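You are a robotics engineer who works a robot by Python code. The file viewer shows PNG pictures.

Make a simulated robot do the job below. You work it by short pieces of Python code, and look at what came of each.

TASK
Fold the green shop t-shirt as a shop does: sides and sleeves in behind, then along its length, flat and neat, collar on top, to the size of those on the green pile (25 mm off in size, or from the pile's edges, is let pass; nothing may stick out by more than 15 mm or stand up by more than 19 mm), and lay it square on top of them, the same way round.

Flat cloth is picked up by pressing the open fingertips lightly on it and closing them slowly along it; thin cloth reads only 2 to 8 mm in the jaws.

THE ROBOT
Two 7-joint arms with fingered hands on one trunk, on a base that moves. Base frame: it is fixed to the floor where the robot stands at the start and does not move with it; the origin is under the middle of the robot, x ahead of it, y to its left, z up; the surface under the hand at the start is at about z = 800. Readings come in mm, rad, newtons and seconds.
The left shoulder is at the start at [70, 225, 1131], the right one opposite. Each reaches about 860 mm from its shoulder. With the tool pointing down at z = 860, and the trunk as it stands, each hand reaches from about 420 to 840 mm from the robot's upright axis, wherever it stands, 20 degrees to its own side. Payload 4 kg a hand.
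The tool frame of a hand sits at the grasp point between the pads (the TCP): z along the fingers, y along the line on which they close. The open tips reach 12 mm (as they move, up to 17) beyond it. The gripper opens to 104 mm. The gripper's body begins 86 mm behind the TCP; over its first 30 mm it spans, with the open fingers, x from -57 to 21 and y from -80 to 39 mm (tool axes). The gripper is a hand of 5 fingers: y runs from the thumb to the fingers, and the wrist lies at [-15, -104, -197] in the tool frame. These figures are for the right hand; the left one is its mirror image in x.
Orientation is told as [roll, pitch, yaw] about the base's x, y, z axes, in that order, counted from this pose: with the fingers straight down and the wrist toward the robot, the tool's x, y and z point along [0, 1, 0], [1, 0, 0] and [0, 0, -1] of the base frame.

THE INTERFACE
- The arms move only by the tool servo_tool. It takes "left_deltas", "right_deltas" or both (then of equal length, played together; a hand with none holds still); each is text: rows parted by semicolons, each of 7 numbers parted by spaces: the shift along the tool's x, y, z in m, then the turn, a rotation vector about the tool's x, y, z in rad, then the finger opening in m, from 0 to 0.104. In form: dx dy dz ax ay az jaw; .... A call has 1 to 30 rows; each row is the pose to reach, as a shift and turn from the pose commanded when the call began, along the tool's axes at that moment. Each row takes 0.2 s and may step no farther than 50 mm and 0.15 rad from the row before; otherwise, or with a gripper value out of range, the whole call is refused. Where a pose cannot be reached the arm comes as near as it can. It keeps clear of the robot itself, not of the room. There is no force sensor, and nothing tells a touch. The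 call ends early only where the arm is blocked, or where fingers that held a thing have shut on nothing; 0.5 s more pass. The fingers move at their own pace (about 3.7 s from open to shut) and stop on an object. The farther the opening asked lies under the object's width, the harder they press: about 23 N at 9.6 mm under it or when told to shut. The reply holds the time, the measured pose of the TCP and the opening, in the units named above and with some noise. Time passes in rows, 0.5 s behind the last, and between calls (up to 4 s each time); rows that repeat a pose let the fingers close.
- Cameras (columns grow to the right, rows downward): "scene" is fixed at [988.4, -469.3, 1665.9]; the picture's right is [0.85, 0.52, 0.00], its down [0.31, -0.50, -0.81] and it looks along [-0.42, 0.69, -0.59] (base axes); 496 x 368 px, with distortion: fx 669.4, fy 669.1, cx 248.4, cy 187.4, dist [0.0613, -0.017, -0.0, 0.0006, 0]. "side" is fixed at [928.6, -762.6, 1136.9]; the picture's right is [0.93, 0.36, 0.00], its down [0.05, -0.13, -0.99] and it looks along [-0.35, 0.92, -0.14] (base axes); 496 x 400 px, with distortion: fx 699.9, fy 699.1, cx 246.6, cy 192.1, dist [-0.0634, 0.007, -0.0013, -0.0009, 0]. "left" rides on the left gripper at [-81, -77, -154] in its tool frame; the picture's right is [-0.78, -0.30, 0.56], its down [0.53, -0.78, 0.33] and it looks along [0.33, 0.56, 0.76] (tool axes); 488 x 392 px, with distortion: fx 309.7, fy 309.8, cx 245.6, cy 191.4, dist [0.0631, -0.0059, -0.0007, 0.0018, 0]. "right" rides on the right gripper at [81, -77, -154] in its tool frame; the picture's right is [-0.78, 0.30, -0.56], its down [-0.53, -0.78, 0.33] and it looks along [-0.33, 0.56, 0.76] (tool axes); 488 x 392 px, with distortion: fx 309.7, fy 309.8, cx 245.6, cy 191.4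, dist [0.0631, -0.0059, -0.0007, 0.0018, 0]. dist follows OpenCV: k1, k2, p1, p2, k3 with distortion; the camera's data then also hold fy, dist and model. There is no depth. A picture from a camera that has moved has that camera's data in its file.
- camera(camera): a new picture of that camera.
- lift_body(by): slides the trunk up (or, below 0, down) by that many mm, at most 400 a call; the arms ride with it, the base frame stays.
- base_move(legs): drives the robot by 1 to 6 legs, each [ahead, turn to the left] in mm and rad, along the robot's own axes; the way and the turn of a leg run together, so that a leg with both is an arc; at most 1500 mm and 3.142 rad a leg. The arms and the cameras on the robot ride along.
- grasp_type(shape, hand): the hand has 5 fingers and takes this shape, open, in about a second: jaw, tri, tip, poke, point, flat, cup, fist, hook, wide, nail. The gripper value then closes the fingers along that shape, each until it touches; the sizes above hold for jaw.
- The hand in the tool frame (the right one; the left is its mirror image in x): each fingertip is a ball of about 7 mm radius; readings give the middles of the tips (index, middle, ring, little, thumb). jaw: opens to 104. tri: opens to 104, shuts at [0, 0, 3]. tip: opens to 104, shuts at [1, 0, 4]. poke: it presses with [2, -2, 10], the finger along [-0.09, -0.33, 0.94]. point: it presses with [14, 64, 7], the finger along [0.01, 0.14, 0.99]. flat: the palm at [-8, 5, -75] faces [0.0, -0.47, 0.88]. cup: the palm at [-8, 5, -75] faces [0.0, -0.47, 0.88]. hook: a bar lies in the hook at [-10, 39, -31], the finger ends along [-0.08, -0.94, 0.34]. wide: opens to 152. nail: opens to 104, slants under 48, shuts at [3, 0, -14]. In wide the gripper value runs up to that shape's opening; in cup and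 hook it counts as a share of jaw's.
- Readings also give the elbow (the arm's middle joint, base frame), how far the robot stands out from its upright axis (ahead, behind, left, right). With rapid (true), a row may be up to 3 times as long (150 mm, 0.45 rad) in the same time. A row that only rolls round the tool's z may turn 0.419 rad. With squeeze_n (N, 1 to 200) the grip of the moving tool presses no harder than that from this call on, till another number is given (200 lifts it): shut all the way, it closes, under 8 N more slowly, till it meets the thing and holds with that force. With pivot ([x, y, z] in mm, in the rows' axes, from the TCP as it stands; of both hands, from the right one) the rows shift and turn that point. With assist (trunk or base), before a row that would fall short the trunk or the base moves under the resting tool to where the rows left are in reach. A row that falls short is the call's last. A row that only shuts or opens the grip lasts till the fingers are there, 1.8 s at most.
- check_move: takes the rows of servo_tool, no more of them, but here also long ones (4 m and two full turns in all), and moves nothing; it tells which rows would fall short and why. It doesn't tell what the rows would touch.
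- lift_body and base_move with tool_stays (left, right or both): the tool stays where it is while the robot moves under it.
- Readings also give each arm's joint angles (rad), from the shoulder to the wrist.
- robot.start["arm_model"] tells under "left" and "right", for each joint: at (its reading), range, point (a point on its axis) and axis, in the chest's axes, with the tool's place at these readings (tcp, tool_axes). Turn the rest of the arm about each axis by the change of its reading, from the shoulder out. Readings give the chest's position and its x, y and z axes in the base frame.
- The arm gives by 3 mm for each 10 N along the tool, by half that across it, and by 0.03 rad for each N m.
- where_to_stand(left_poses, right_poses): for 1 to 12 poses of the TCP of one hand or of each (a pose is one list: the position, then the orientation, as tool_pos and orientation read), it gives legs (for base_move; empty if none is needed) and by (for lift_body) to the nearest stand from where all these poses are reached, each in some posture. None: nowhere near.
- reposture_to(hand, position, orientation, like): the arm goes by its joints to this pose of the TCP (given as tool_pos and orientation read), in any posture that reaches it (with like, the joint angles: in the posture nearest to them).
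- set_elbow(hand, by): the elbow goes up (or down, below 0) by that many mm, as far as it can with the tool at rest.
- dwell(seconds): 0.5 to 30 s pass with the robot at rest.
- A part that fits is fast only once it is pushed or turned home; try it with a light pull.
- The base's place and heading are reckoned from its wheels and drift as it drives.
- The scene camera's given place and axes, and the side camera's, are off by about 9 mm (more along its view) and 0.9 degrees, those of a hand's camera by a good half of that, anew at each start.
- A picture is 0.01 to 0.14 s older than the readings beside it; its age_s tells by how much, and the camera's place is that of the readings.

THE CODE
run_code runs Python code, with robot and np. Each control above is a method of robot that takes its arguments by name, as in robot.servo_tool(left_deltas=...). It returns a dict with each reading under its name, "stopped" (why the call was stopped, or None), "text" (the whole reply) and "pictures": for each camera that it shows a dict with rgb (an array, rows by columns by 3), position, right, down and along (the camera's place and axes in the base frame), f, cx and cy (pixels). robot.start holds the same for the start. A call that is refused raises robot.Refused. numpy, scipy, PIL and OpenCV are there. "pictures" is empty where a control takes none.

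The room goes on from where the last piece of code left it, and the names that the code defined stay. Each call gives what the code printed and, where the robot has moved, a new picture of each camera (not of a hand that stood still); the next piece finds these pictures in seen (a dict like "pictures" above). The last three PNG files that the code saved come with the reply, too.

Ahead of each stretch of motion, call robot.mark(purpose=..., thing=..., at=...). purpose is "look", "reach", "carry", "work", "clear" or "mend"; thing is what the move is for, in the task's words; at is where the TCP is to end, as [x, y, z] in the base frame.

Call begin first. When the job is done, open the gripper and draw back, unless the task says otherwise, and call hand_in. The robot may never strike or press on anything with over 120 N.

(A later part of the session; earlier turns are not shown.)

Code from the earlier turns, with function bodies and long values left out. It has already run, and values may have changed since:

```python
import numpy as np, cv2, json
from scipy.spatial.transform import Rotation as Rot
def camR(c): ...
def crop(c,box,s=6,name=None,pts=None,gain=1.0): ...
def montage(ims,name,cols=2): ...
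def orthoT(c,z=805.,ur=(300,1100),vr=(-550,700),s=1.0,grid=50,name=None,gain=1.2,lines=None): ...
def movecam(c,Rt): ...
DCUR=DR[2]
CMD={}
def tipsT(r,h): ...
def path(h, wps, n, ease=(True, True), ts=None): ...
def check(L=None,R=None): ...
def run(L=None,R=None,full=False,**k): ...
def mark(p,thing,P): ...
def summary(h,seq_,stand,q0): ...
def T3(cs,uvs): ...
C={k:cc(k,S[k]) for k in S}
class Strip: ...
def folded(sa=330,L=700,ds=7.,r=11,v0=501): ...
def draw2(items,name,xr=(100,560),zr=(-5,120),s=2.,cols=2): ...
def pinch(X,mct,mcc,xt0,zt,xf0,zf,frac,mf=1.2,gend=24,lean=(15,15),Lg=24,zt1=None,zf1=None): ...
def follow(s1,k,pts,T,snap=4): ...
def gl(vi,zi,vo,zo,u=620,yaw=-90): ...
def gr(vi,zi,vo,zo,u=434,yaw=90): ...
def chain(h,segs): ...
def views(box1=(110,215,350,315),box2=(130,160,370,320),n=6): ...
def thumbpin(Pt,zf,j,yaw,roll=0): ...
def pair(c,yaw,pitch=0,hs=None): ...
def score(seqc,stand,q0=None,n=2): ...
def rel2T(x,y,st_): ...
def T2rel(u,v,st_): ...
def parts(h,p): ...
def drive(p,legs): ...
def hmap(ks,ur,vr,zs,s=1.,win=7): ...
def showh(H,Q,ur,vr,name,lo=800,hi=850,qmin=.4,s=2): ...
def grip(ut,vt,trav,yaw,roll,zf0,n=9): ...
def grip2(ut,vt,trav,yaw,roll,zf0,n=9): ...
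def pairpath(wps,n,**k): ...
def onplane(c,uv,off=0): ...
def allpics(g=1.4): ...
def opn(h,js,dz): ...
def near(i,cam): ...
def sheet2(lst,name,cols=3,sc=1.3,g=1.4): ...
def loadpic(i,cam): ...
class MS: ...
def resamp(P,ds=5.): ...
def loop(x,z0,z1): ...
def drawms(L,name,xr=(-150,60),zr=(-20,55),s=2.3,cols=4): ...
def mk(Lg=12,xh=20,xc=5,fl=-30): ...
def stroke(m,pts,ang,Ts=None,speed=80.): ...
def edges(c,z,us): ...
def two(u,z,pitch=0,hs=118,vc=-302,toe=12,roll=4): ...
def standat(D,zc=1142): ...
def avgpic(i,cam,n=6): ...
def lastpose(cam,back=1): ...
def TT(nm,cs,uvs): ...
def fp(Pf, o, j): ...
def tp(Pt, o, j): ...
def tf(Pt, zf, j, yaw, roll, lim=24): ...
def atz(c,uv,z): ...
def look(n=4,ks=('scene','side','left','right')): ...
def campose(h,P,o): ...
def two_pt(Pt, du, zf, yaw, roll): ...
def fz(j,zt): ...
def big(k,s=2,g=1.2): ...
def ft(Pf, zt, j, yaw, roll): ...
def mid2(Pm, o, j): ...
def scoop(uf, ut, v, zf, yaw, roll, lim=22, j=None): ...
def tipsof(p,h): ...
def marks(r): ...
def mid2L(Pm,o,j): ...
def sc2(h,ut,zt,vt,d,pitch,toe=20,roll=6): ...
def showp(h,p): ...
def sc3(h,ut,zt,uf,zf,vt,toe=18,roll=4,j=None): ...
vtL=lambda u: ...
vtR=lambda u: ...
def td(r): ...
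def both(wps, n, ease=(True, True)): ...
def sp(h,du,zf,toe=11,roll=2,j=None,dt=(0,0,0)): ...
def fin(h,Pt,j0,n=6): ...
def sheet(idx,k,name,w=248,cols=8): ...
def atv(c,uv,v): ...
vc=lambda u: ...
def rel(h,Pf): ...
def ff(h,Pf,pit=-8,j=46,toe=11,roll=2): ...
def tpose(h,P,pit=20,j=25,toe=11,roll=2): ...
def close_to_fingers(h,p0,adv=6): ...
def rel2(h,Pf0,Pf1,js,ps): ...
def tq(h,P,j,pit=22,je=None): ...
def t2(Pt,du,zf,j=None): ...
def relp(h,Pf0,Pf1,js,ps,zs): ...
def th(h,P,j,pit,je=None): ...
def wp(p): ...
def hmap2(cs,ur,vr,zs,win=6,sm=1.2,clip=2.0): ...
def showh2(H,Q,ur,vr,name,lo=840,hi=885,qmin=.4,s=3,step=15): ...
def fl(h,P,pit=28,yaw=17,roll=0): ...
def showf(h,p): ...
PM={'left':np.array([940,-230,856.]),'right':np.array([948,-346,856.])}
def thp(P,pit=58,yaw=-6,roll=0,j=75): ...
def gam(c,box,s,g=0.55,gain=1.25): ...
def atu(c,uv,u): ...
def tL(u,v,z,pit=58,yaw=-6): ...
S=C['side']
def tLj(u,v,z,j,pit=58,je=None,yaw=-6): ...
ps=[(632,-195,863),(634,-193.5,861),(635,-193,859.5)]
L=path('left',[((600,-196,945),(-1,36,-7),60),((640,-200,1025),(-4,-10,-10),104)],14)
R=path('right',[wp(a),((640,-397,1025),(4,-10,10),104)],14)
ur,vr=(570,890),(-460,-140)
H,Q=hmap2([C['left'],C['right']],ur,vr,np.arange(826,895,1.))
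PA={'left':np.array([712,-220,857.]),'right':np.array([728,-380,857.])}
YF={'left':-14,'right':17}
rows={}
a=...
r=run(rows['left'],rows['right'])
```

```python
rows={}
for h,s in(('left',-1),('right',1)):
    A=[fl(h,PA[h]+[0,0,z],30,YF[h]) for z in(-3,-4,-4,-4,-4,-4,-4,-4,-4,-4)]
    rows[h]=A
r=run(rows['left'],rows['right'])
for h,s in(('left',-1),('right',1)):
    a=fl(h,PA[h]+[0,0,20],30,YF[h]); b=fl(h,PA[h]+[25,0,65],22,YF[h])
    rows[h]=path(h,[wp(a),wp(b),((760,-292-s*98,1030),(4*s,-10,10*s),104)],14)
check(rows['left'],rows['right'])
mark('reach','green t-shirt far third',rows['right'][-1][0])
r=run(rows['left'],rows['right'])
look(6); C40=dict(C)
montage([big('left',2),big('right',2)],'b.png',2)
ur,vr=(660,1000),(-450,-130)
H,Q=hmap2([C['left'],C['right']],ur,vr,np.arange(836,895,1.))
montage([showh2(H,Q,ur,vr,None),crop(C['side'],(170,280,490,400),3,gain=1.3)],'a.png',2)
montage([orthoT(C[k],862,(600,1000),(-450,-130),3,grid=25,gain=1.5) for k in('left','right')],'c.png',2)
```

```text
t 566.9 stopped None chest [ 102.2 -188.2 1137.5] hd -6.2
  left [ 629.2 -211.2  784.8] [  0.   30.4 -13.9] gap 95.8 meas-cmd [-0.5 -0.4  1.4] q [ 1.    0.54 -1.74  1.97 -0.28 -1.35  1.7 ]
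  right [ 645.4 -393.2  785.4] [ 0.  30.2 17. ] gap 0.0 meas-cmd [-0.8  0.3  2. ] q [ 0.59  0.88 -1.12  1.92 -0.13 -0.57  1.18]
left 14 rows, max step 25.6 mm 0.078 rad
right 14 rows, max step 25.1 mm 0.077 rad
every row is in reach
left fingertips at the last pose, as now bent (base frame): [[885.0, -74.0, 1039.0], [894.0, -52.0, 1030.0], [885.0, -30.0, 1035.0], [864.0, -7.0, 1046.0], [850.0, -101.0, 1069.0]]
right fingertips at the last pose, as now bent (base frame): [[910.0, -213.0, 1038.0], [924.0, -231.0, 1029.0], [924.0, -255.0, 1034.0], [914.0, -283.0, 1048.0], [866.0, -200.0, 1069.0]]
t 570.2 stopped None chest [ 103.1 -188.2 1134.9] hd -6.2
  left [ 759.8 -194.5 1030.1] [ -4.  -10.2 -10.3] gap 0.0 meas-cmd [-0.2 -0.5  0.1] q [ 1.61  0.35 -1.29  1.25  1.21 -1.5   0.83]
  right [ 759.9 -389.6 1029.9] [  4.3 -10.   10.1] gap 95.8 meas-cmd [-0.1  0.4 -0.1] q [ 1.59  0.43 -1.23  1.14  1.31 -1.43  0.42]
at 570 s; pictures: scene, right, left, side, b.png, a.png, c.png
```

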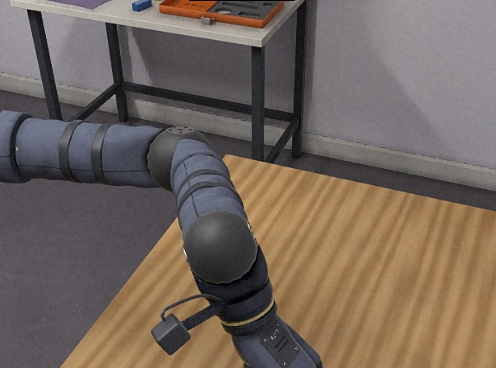

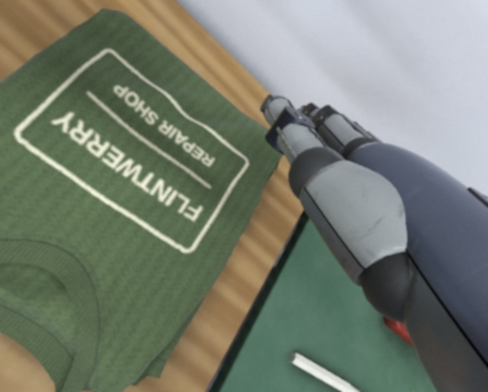

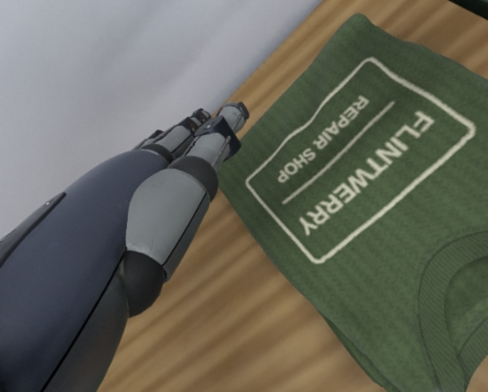

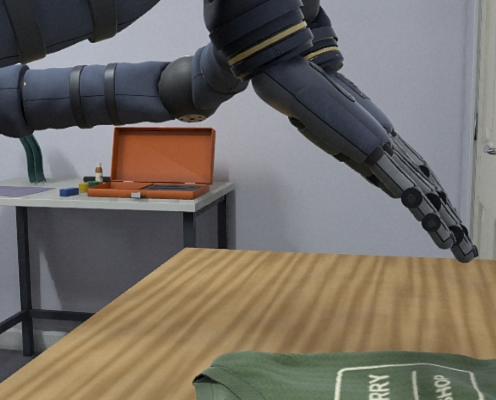

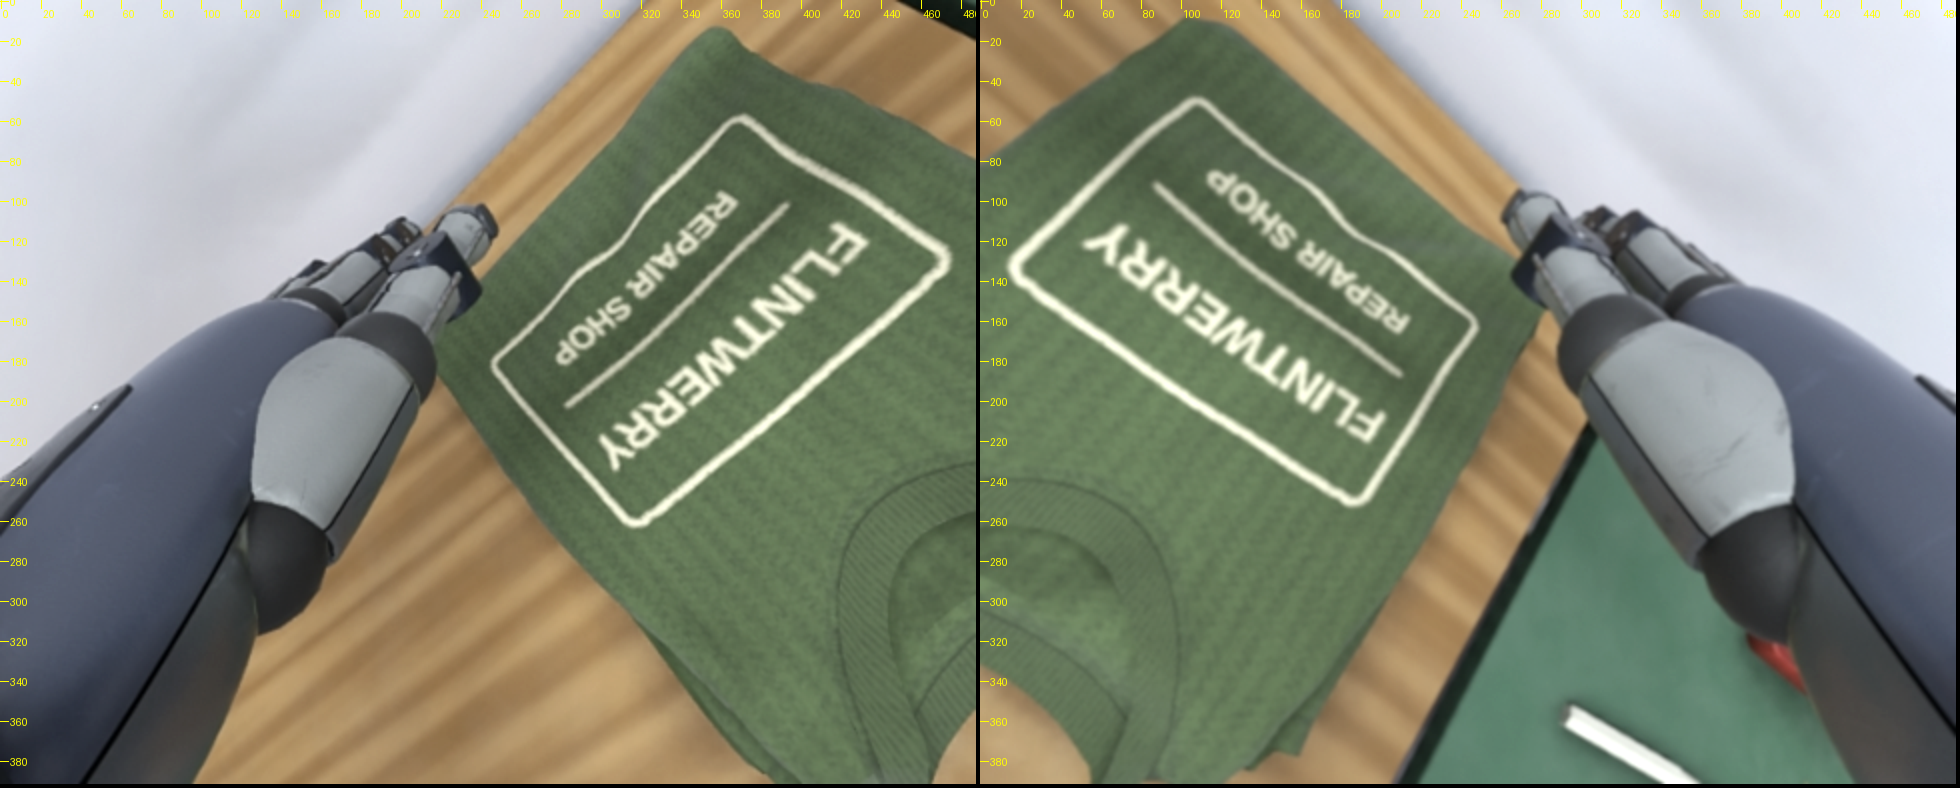

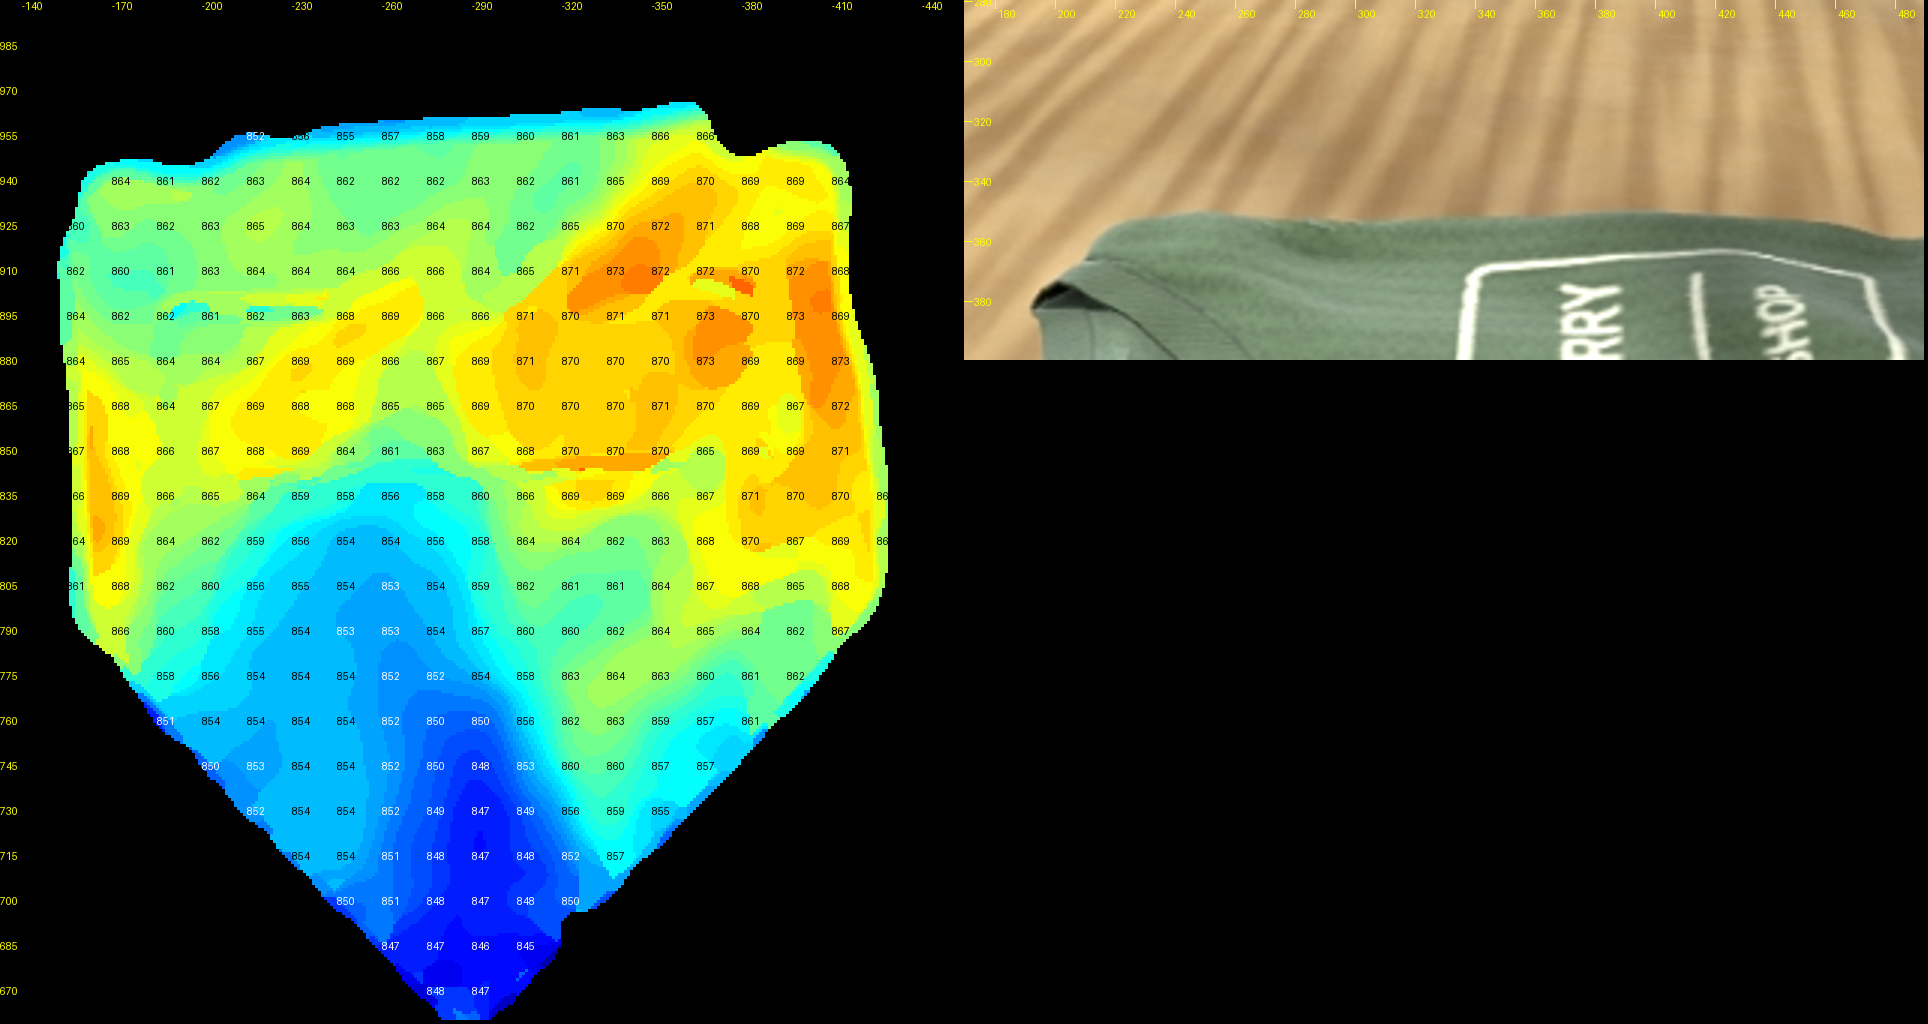

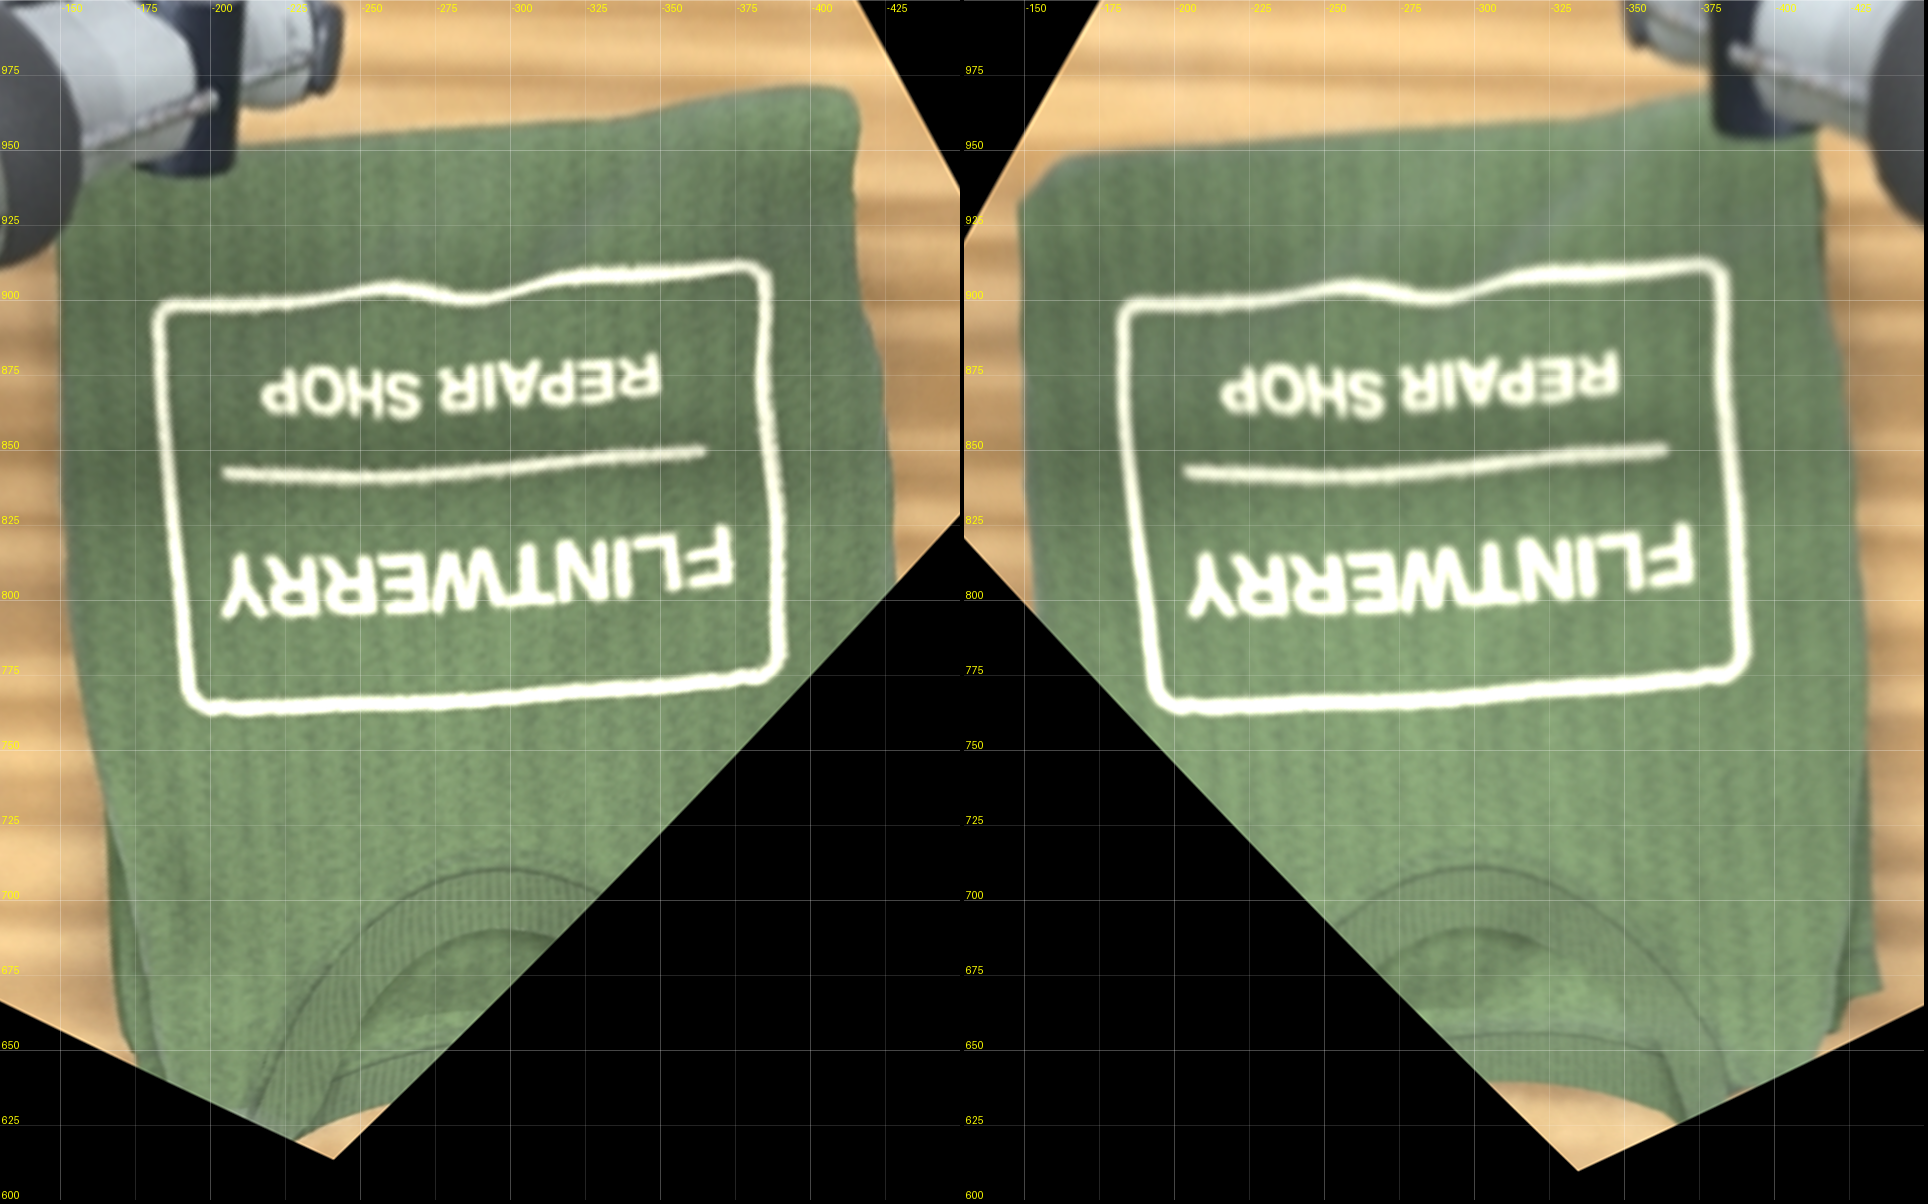

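```python
YF={'left':-14,'right':17}; PIT=25.5
P1={'left':np.array([897,-224,856.]),'right':np.array([930,-354,856.])}
P2={'left':np.array([850,-215,856.]),'right':np.array([882,-360,856.])}
rows1={};rows2={}
for h in P1:
    a=fl(h,P1[h]+[0,0,60],21,YF[h]); b=fl(h,P1[h]+[0,0,30],PIT,YF[h])
    rows1[h]=path(h,[wp(a),wp(b)],9,(True,False))+[fl(h,P1[h]+[0,0,z],PIT,YF[h]) for z in(21,13,7,2,-2,-4,-4,-4,-4,-4,-4,-4,-4,-4)]
    showf(h,rows1[h][-1])
check(rows1['left'],rows1['right'])
```

```text
left [ 810. -214.  789.] {'idx': [880, -243, 853], 'mid': [897, -224, 852], 'ring': [893, -201, 853], 'lit': [874, -172, 854], 'th': [831, -259, 856], 'palm': [785, -199, 859], 'cam': [658, -259, 895], 'wrist': [640, -156, 922]}
right [ 843. -369.  789.] {'idx': [912, -335, 853], 'mid': [930, -354, 852], 'ring': [927, -377, 853], 'lit': [909, -407, 854], 'th': [862, -322, 856], 'palm': [819, -385, 859], 'cam': [690, -331, 895], 'wrist': [677, -436, 922]}
left 23 rows, max step 31.8 mm 0.093 rad
right 23 rows, max step 33.1 mm 0.094 rad
every row is in reach
left fingertips at the last pose, as now bent (base frame): [[914.0, -92.0, 855.0], [926.0, -70.0, 852.0], [918.0, -47.0, 853.0], [894.0, -24.0, 852.0], [866.0, -117.0, 856.0]]
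right fingertips at the last pose, as now bent (base frame): [[960.0, -177.0, 853.0], [980.0, -192.0, 853.0], [982.0, -215.0, 853.0], [969.0, -246.0, 854.0], [906.0, -172.0, 856.0]]
at 570 s; pictures: scene, side
```

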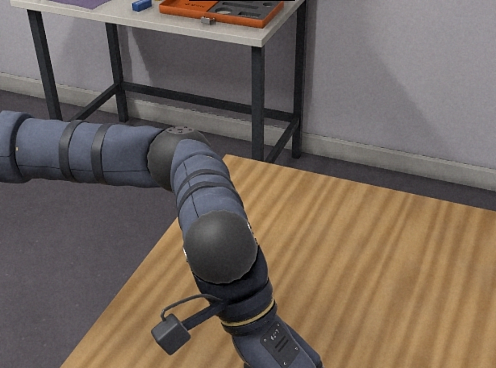

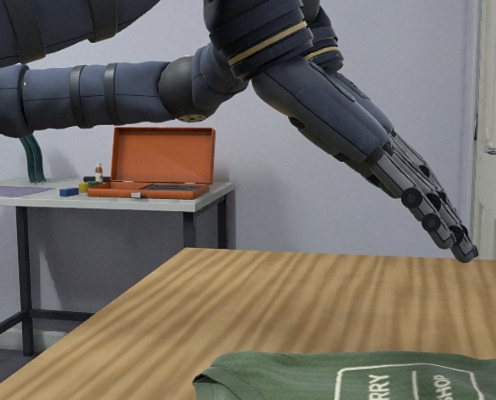

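```python
mark('work','pat the green t-shirt flat',rows1['right'][-1][0])
r=run(rows1['left'],rows1['right'])
for h in PM: print(h,tipsT(r,h).round(1).tolist(), r[h+'_elbow'])
for h in P1:
    d=P2[h]-P1[h]
    A=[fl(h,P1[h]+d*t+[0,0,z],PIT,YF[h]) for t,z in((0,3),(0,14),(.08,26),(.35,33),(.7,33),(.95,25),(1,15),(1,8),(1,2),(1,-2))]
    rows2[h]=A+[fl(h,P2[h]+[0,0,-4],PIT,YF[h])]*9
mark('work','pat the green t-shirt flat',rows2['right'][-1][0])
r=run(rows2['left'],rows2['right'])
for h in PM: print(h,tipsT(r,h).round(1).tolist(), r[h+'_elbow'])
rows={}
for h,s in(('left',-1),('right',1)):
    a=fl(h,P2[h]+[0,0,22],PIT,YF[h]); b=fl(h,P2[h]+[0,0,65],19,YF[h])
    rows[h]=path(h,[wp(a),wp(b),((775,-292-s*98,1040),(4*s,-10,10*s),104)],13)
mark('clear','green t-shirt',rows['right'][-1][0])
r=run(rows['left'],rows['right'])
look(6); C41=dict(C)
montage([big('left',2),big('right',2)],'b.png',2)
ur,vr=(660,1000),(-450,-130)
H,Q=hmap2([C['left'],C['right']],ur,vr,np.arange(836,895,1.))
montage([showh2(H,Q,ur,vr,None),crop(C['side'],(170,280,490,400),3,gain=1.3)],'a.png',2)
montage([orthoT(C[k],862,(600,1000),(-450,-130),3,grid=25,gain=1.5) for k in('left','right')],'c.png',2)
```

```text
t 575.3 stopped None chest [ 101.4 -188.1 1136.8] hd -6.2
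  left [ 809.  -214.6  792.3] [ -0.1  26.2 -14. ] gap 95.8 meas-cmd [-0.6 -1.   3.2] q [ 1.09  0.4  -1.5   1.36  0.04 -0.84  1.43]
  right [ 843.2 -367.9  793.4] [ 0.  26.4 17. ] gap 0.0 meas-cmd [-0.1  1.1  4.3] q [ 1.02  0.42 -1.23  1.07  0.56 -0.36  0.59]
left [[878.5, -244.6, 857.1], [895.0, -224.8, 857.1], [891.2, -201.4, 856.8], [873.2, -174.1, 858.4], [829.2, -259.2, 860.1]] [466.0, 186.0, 994.0]
right [[912.4, -334.5, 859.5], [929.4, -352.5, 857.6], [926.3, -377.5, 858.4], [909.7, -404.9, 860.5], [860.1, -321.4, 860.9]] [492.0, -489.0, 980.0]
t 579.7 stopped None chest [ 101.7 -188.  1137.4] hd -6.2
  left [ 762.6 -204.8  791.8] [  0.   26.1 -14. ] gap 95.8 meas-cmd [-0.  -0.3  2.7] q [ 1.04  0.48 -1.51  1.57 -0.02 -0.97  1.46]
  right [ 795.1 -373.9  792.5] [-0.  26.4 17.1] gap 0.0 meas-cmd [-0.1  1.1  3.4] q [ 0.9   0.54 -1.14  1.34  0.4  -0.47  0.69]
left [[832.1, -234.8, 856.5], [849.0, -217.0, 856.3], [845.9, -190.7, 861.6], [826.8, -164.4, 858.0], [781.5, -252.2, 858.3]] [448.0, 212.0, 987.0]
right [[862.9, -340.1, 857.0], [880.8, -359.3, 857.6], [878.3, -383.3, 857.5], [860.0, -412.0, 858.9], [811.8, -325.5, 860.1]] [461.0, -528.0, 961.0]
t 583.0 stopped None chest [ 102.8 -188.2 1137.7] hd -6.2
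  left [ 774.6 -194.2 1040.1] [ -4.1  -9.9 -10. ] gap 0.0 meas-cmd [-0.4 -0.2  0.1] q [ 1.61  0.32 -1.25  1.17  1.19 -1.5   0.77]
  right [ 774.2 -389.6 1040.3] [  3.9 -10.2  10.1] gap 0.0 meas-cmd [-0.8  0.4  0.3] q [ 1.59  0.37 -1.18  1.03  1.28 -1.45  0.35]
at 583 s; pictures: scene, right, left, side, b.png, a.png, c.png
```

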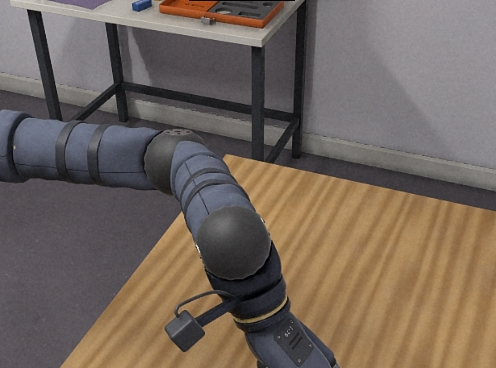

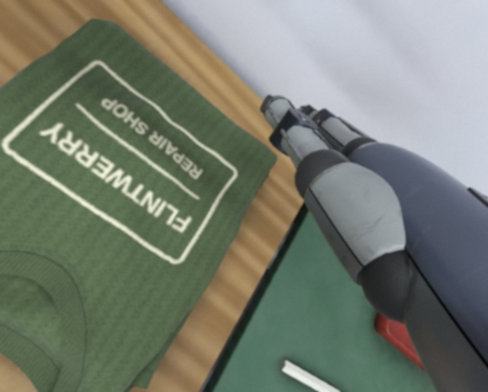

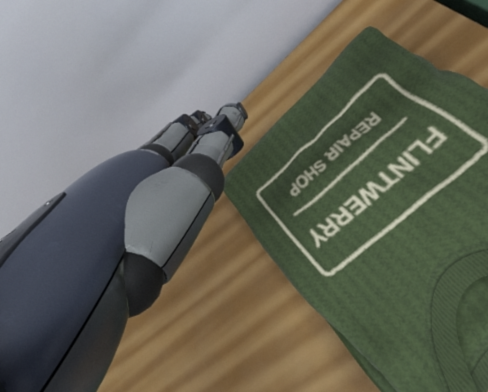

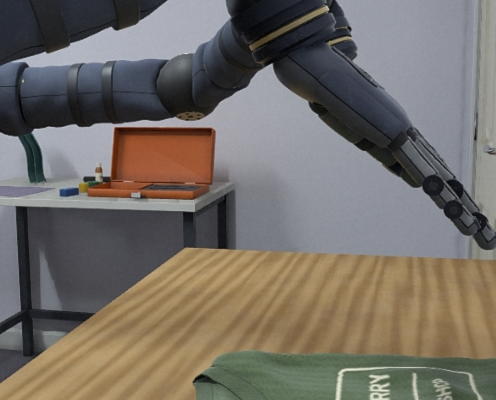

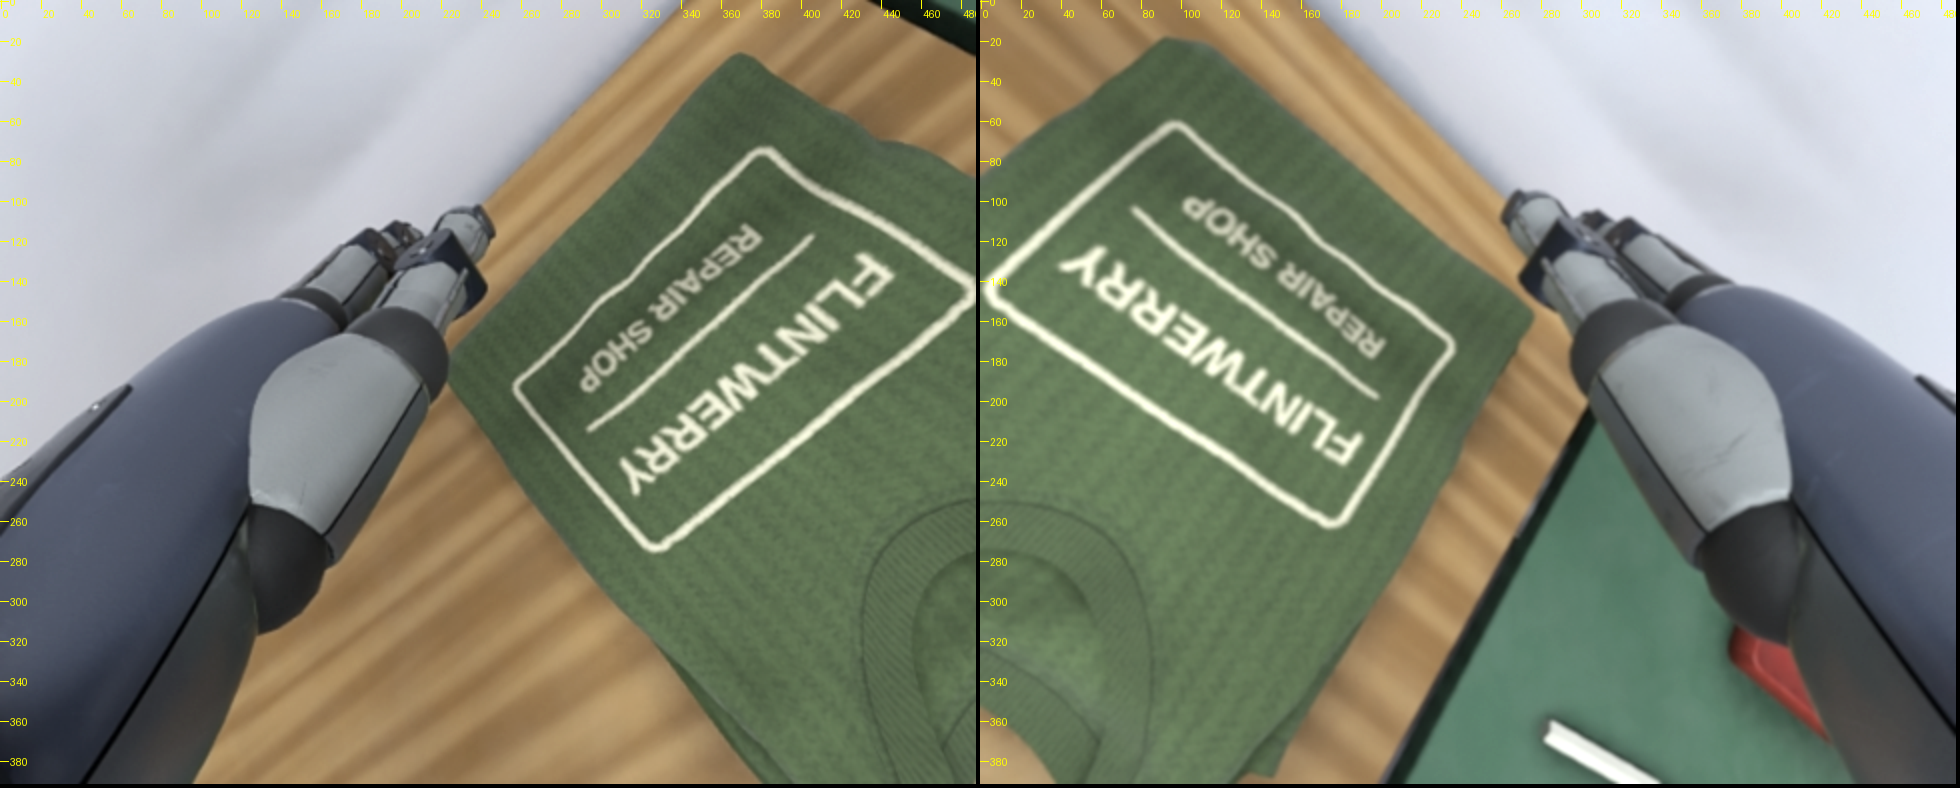

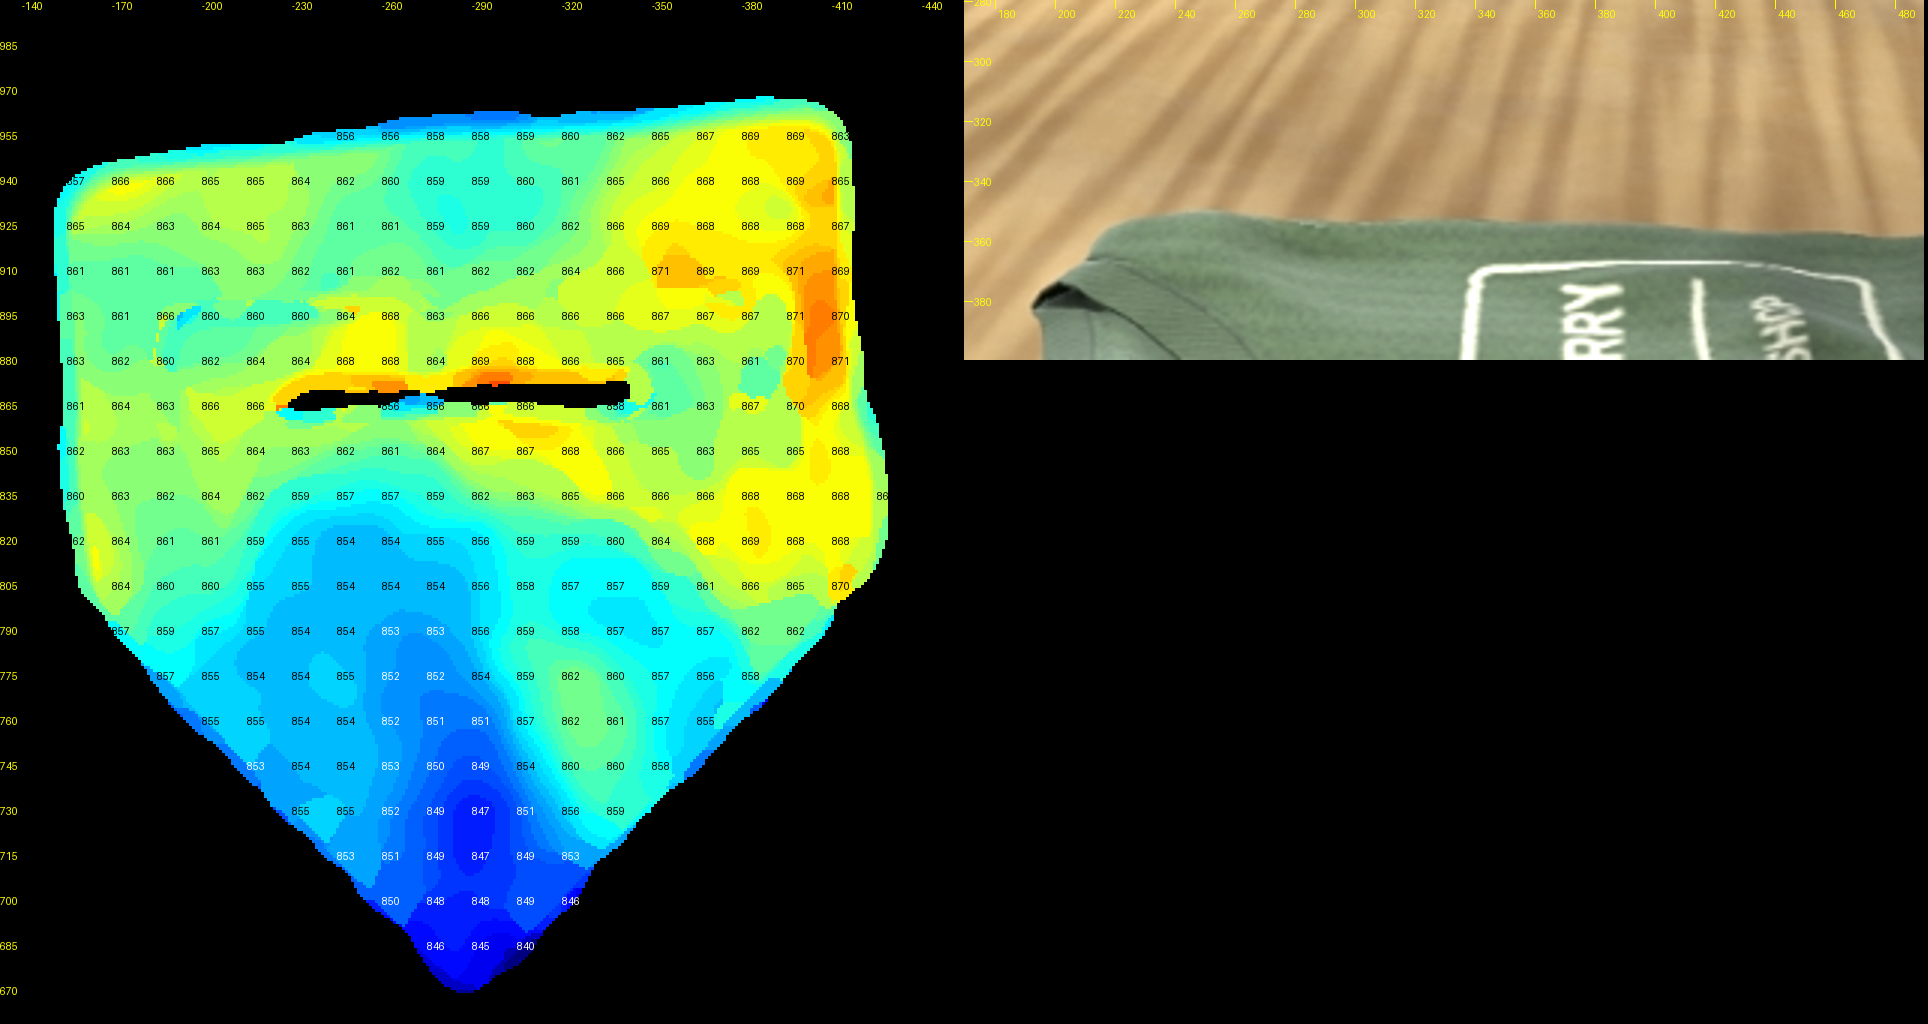

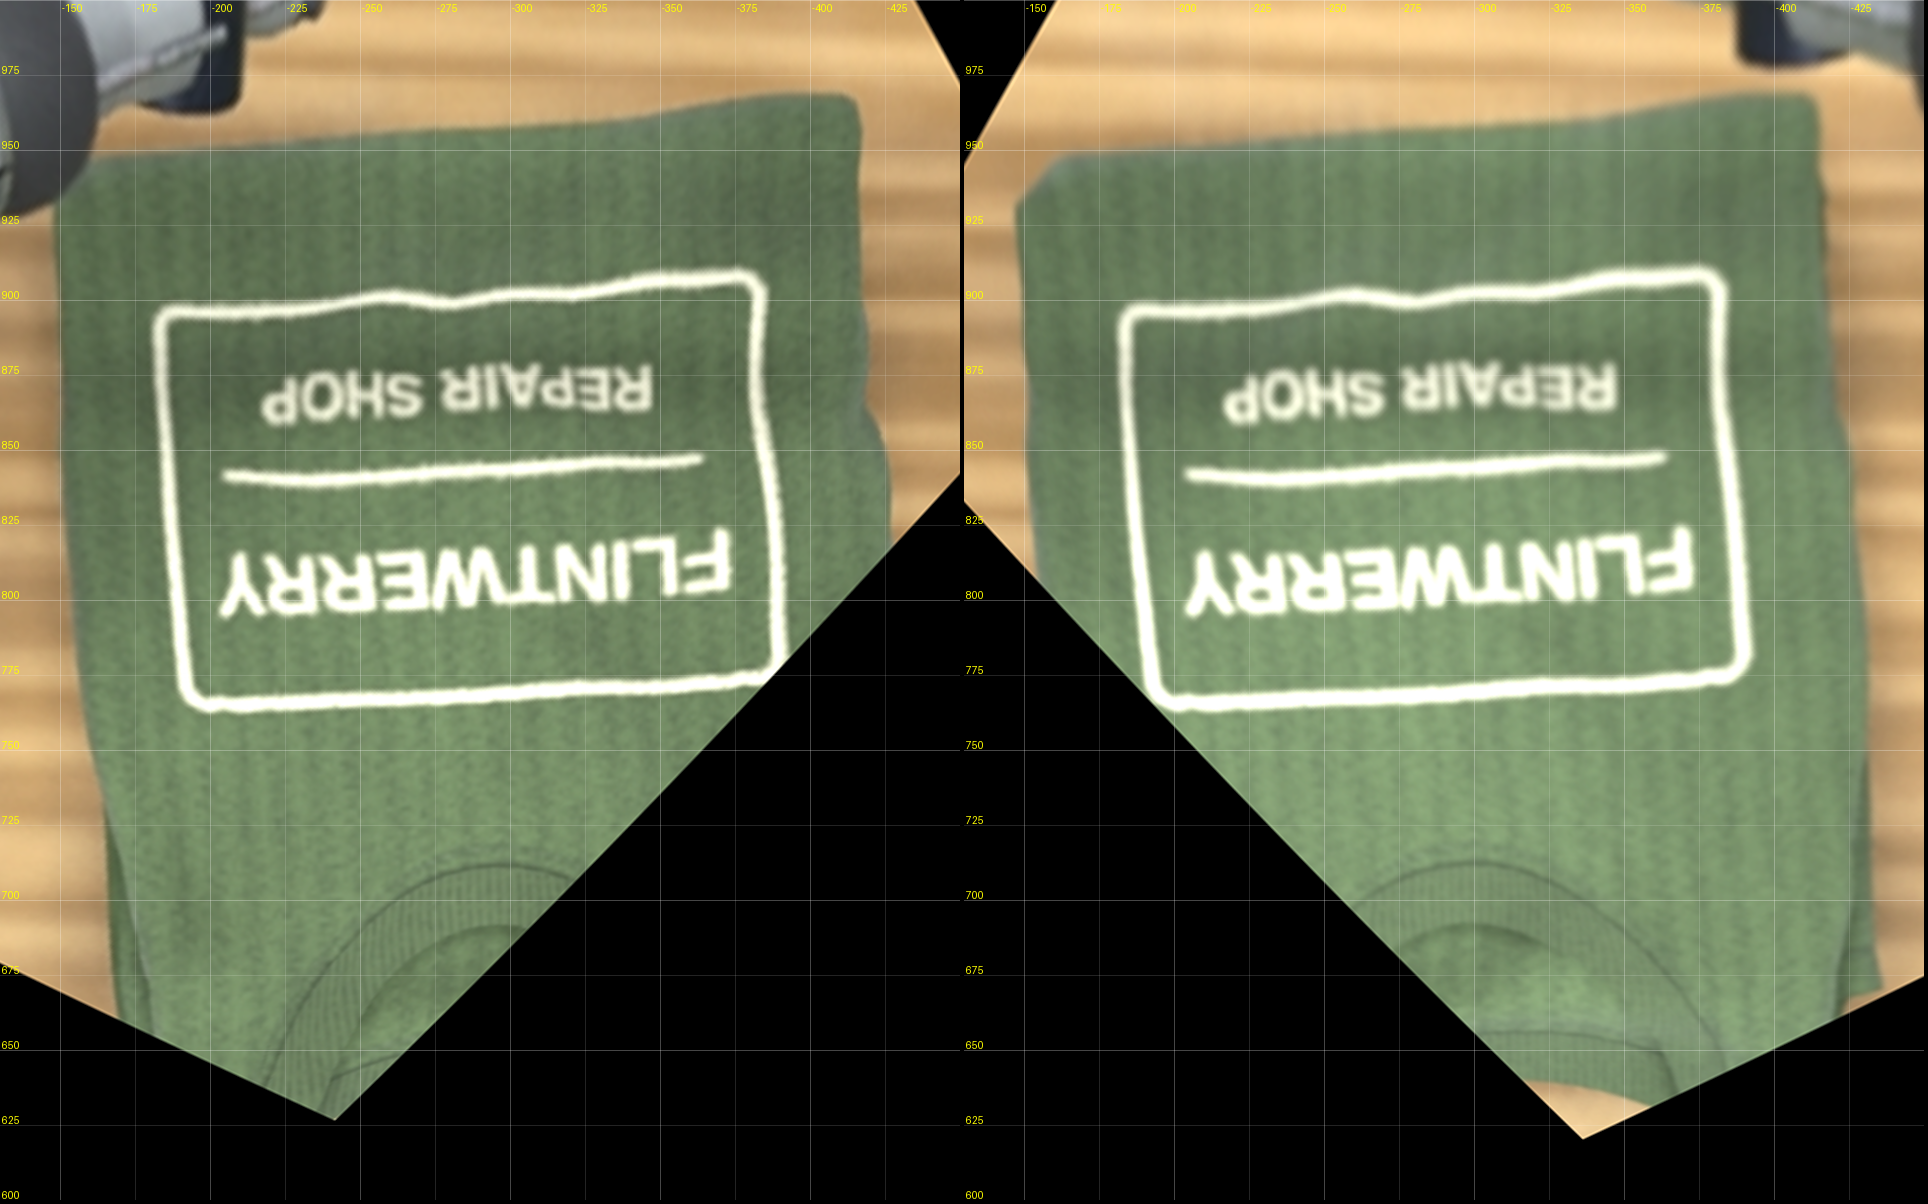

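```python
h='right'; P3=np.array([938,-401,856.]); Y3=4; PIT=26
a=fl(h,P3+[0,0,60],21,Y3); b=fl(h,P3+[0,0,30],PIT,Y3)
R=path(h,[wp(a),wp(b)],9,(True,False))+[fl(h,P3+[0,0,z],PIT,Y3) for z in[21,13,7,2,-2]+[-5]*15]
showf(h,R[-1]); check(None,R)
```

```text
right [ 851. -396.  787.] {'idx': [925, -379, 852], 'mid': [938, -401, 851], 'ring': [930, -423, 852], 'lit': [906, -448, 853], 'th': [879, -355, 855], 'palm': [823, -406, 857], 'cam': [709, -325, 892], 'wrist': [672, -424, 919]}
right 29 rows, max step 32.9 mm 0.092 rad
every row is in reach
right fingertips at the last pose, as now bent (base frame): [[980.0, -217.0, 851.0], [996.0, -237.0, 851.0], [992.0, -260.0, 852.0], [973.0, -287.0, 853.0], [929.0, -200.0, 854.0]]
at 583 s; pictures: scene, side
```

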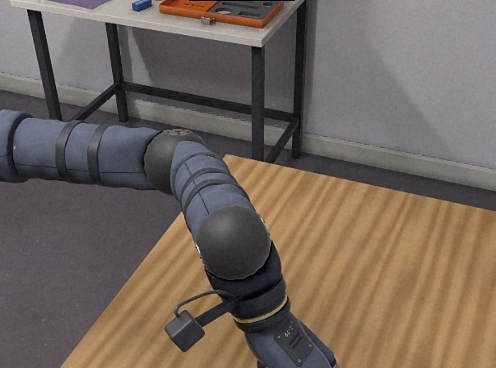

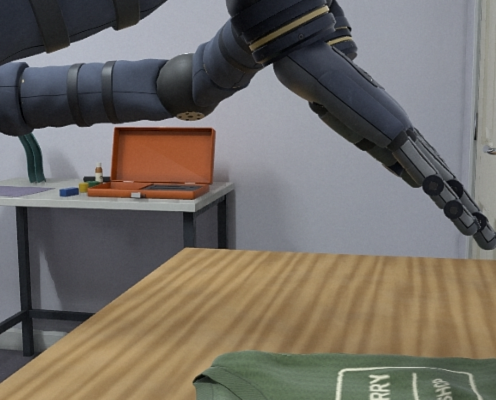

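```python
mark('work','pat the green t-shirt flat',R[-1][0])
r=run(None,R); print(tipsT(r,'right').round(1).tolist())
look(3,('left',)); CP=dict(C)
a=fl(h,P3+[0,0,22],PIT,Y3); b=fl(h,P3+[0,0,65],19,Y3)
R=path(h,[wp(a),wp(b),((775,-390,1040),(4,-10,10),104)],13)
mark('clear','green t-shirt',R[-1][0])
r=run(None,R)
look(8); C42=dict(C)
montage([big(CP['left'],2),big('right',2)],'b.png',2)
ur,vr=(660,1000),(-450,-130)
H,Q=hmap2([C['left'],C['right']],ur,vr,np.arange(836,895,1.))
montage([showh2(H,Q,ur,vr,None),crop(C['side'],(170,280,490,400),3,gain=1.3)],'a.png',2)
montage([orthoT(C[k],862,(600,1000),(-450,-130),3,grid=25,gain=1.5) for k in('left','right')],'c.png',2)
```

```text
t 589.3 stopped None chest [ 102. -188. 1137.] hd -6.2
  left [ 774.1 -194.  1040.5] [ -4.1  -9.8 -10. ] gap 0.0 meas-cmd [-0.9  0.   0.5] q [ 1.61  0.32 -1.25  1.17  1.19 -1.5   0.77]
  right [ 851.2 -395.2  791.7] [ 0.5 26.8  3.6] gap 95.8 meas-cmd [0.5 0.9 4.4] q [ 1.01  0.4  -1.24  1.09  0.18 -0.53  1.05]
[[925.2, -378.7, 857.8], [937.7, -400.0, 857.7], [929.5, -423.9, 857.0], [906.3, -447.1, 858.0], [879.3, -355.1, 860.2]]
t 592.6 stopped None chest [ 103.  -188.2 1136.9] hd -6.2
  left [ 774.9 -194.2 1040. ] [ -4.1  -9.9 -10. ] gap 0.0 meas-cmd [-0.1 -0.2  0. ] q [ 1.61  0.32 -1.25  1.17  1.19 -1.5   0.77]
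  right [ 774.7 -389.4 1040. ] [  3.9 -10.1  10.1] gap 95.8 meas-cmd [-0.3  0.6  0. ] q [ 1.6   0.38 -1.21  1.03  1.3  -1.44  0.36]
Traceback (most recent call last):
  File "code149", line 5, in look
    _look(n,ks); HIST.append(dict(C))
    ~~~~~^^^^^^
  File "code72", line 6, in look
    for k in ks: S[k]=shot(k,n); C[k]=cc(k,S[k])
                                      ~~^^^^^^^^
  File "code17", line 60, in cc
    c=corr(c,CP[k]); return movecam(c,DCUR if D is None else D) if k in('left','right') else c
  File "code7", line 53, in corr
    R=camR(c); R2=Rot.from_rotvec(p[:3]).as_matrix().T@R
                                  ~^^^^
KeyError: slice(None, 3, None)
at 593 s; pictures: scene, right, side
```

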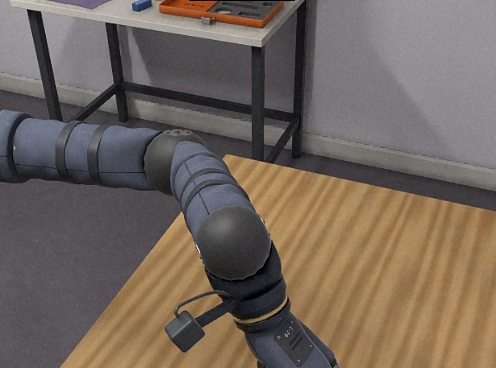

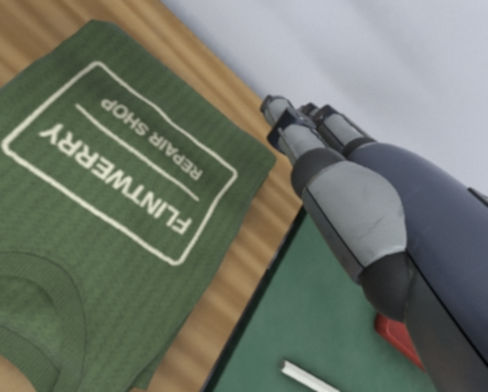

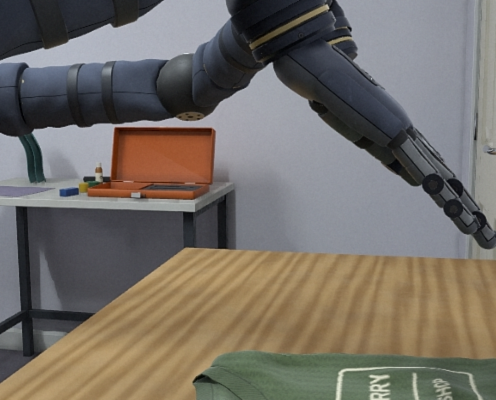

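```python
Cpress=CP
Rw,tw=DCUR; Dinv=(Rw.T,-Rw.T@tw)
def recov(raw,cor,hand):
    c=movecam(cor,Dinv) if hand else cor
    R=camR(raw); R2=camR(c)
    return np.r_[Rot.from_matrix((R2@R.T).T).as_rotvec(),(np.asarray(c['position'])-np.asarray(raw['position']))@R.T]
CP={'left':recov(S['left'],Cpress['left'],True),'right':recov(S['right'],C41['right'],True),'side':recov(S['side'],C41['side'],False),'scene':recov(S['scene'],C41['scene'],False)}
for k in CP: print(k,CP[k].round(4))
look(8); C42=dict(C)
ur,vr=(660,1000),(-450,-130)
H,Q=hmap2([C['left'],C['right']],ur,vr,np.arange(836,895,1.))
montage([showh2(H,Q,ur,vr,None),crop(C['side'],(170,280,490,400),3,gain=1.3)],'a.png',2)
montage([orthoT(C[k],862,(600,1000),(-450,-130),3,grid=25,gain=1.5) for k in('left','right')],'c.png',2)
m=Q>.5; print(np.percentile(H[m],[5,50,95,99,99.9]))
```

```text
left [ 0.003 -0.008 -0.002 -2.378 -5.881  0.843]
right [-0.003 -0.002  0.002 -4.033 -4.161  8.153]
side [0.007 0.009 0.002 5.839 0.837 0.192]
scene [ 0.006  0.004  0.01   6.956 -5.644 -4.081]
[850. 861. 869. 872. 873.]
at 593 s; pictures: a.png, c.png
```

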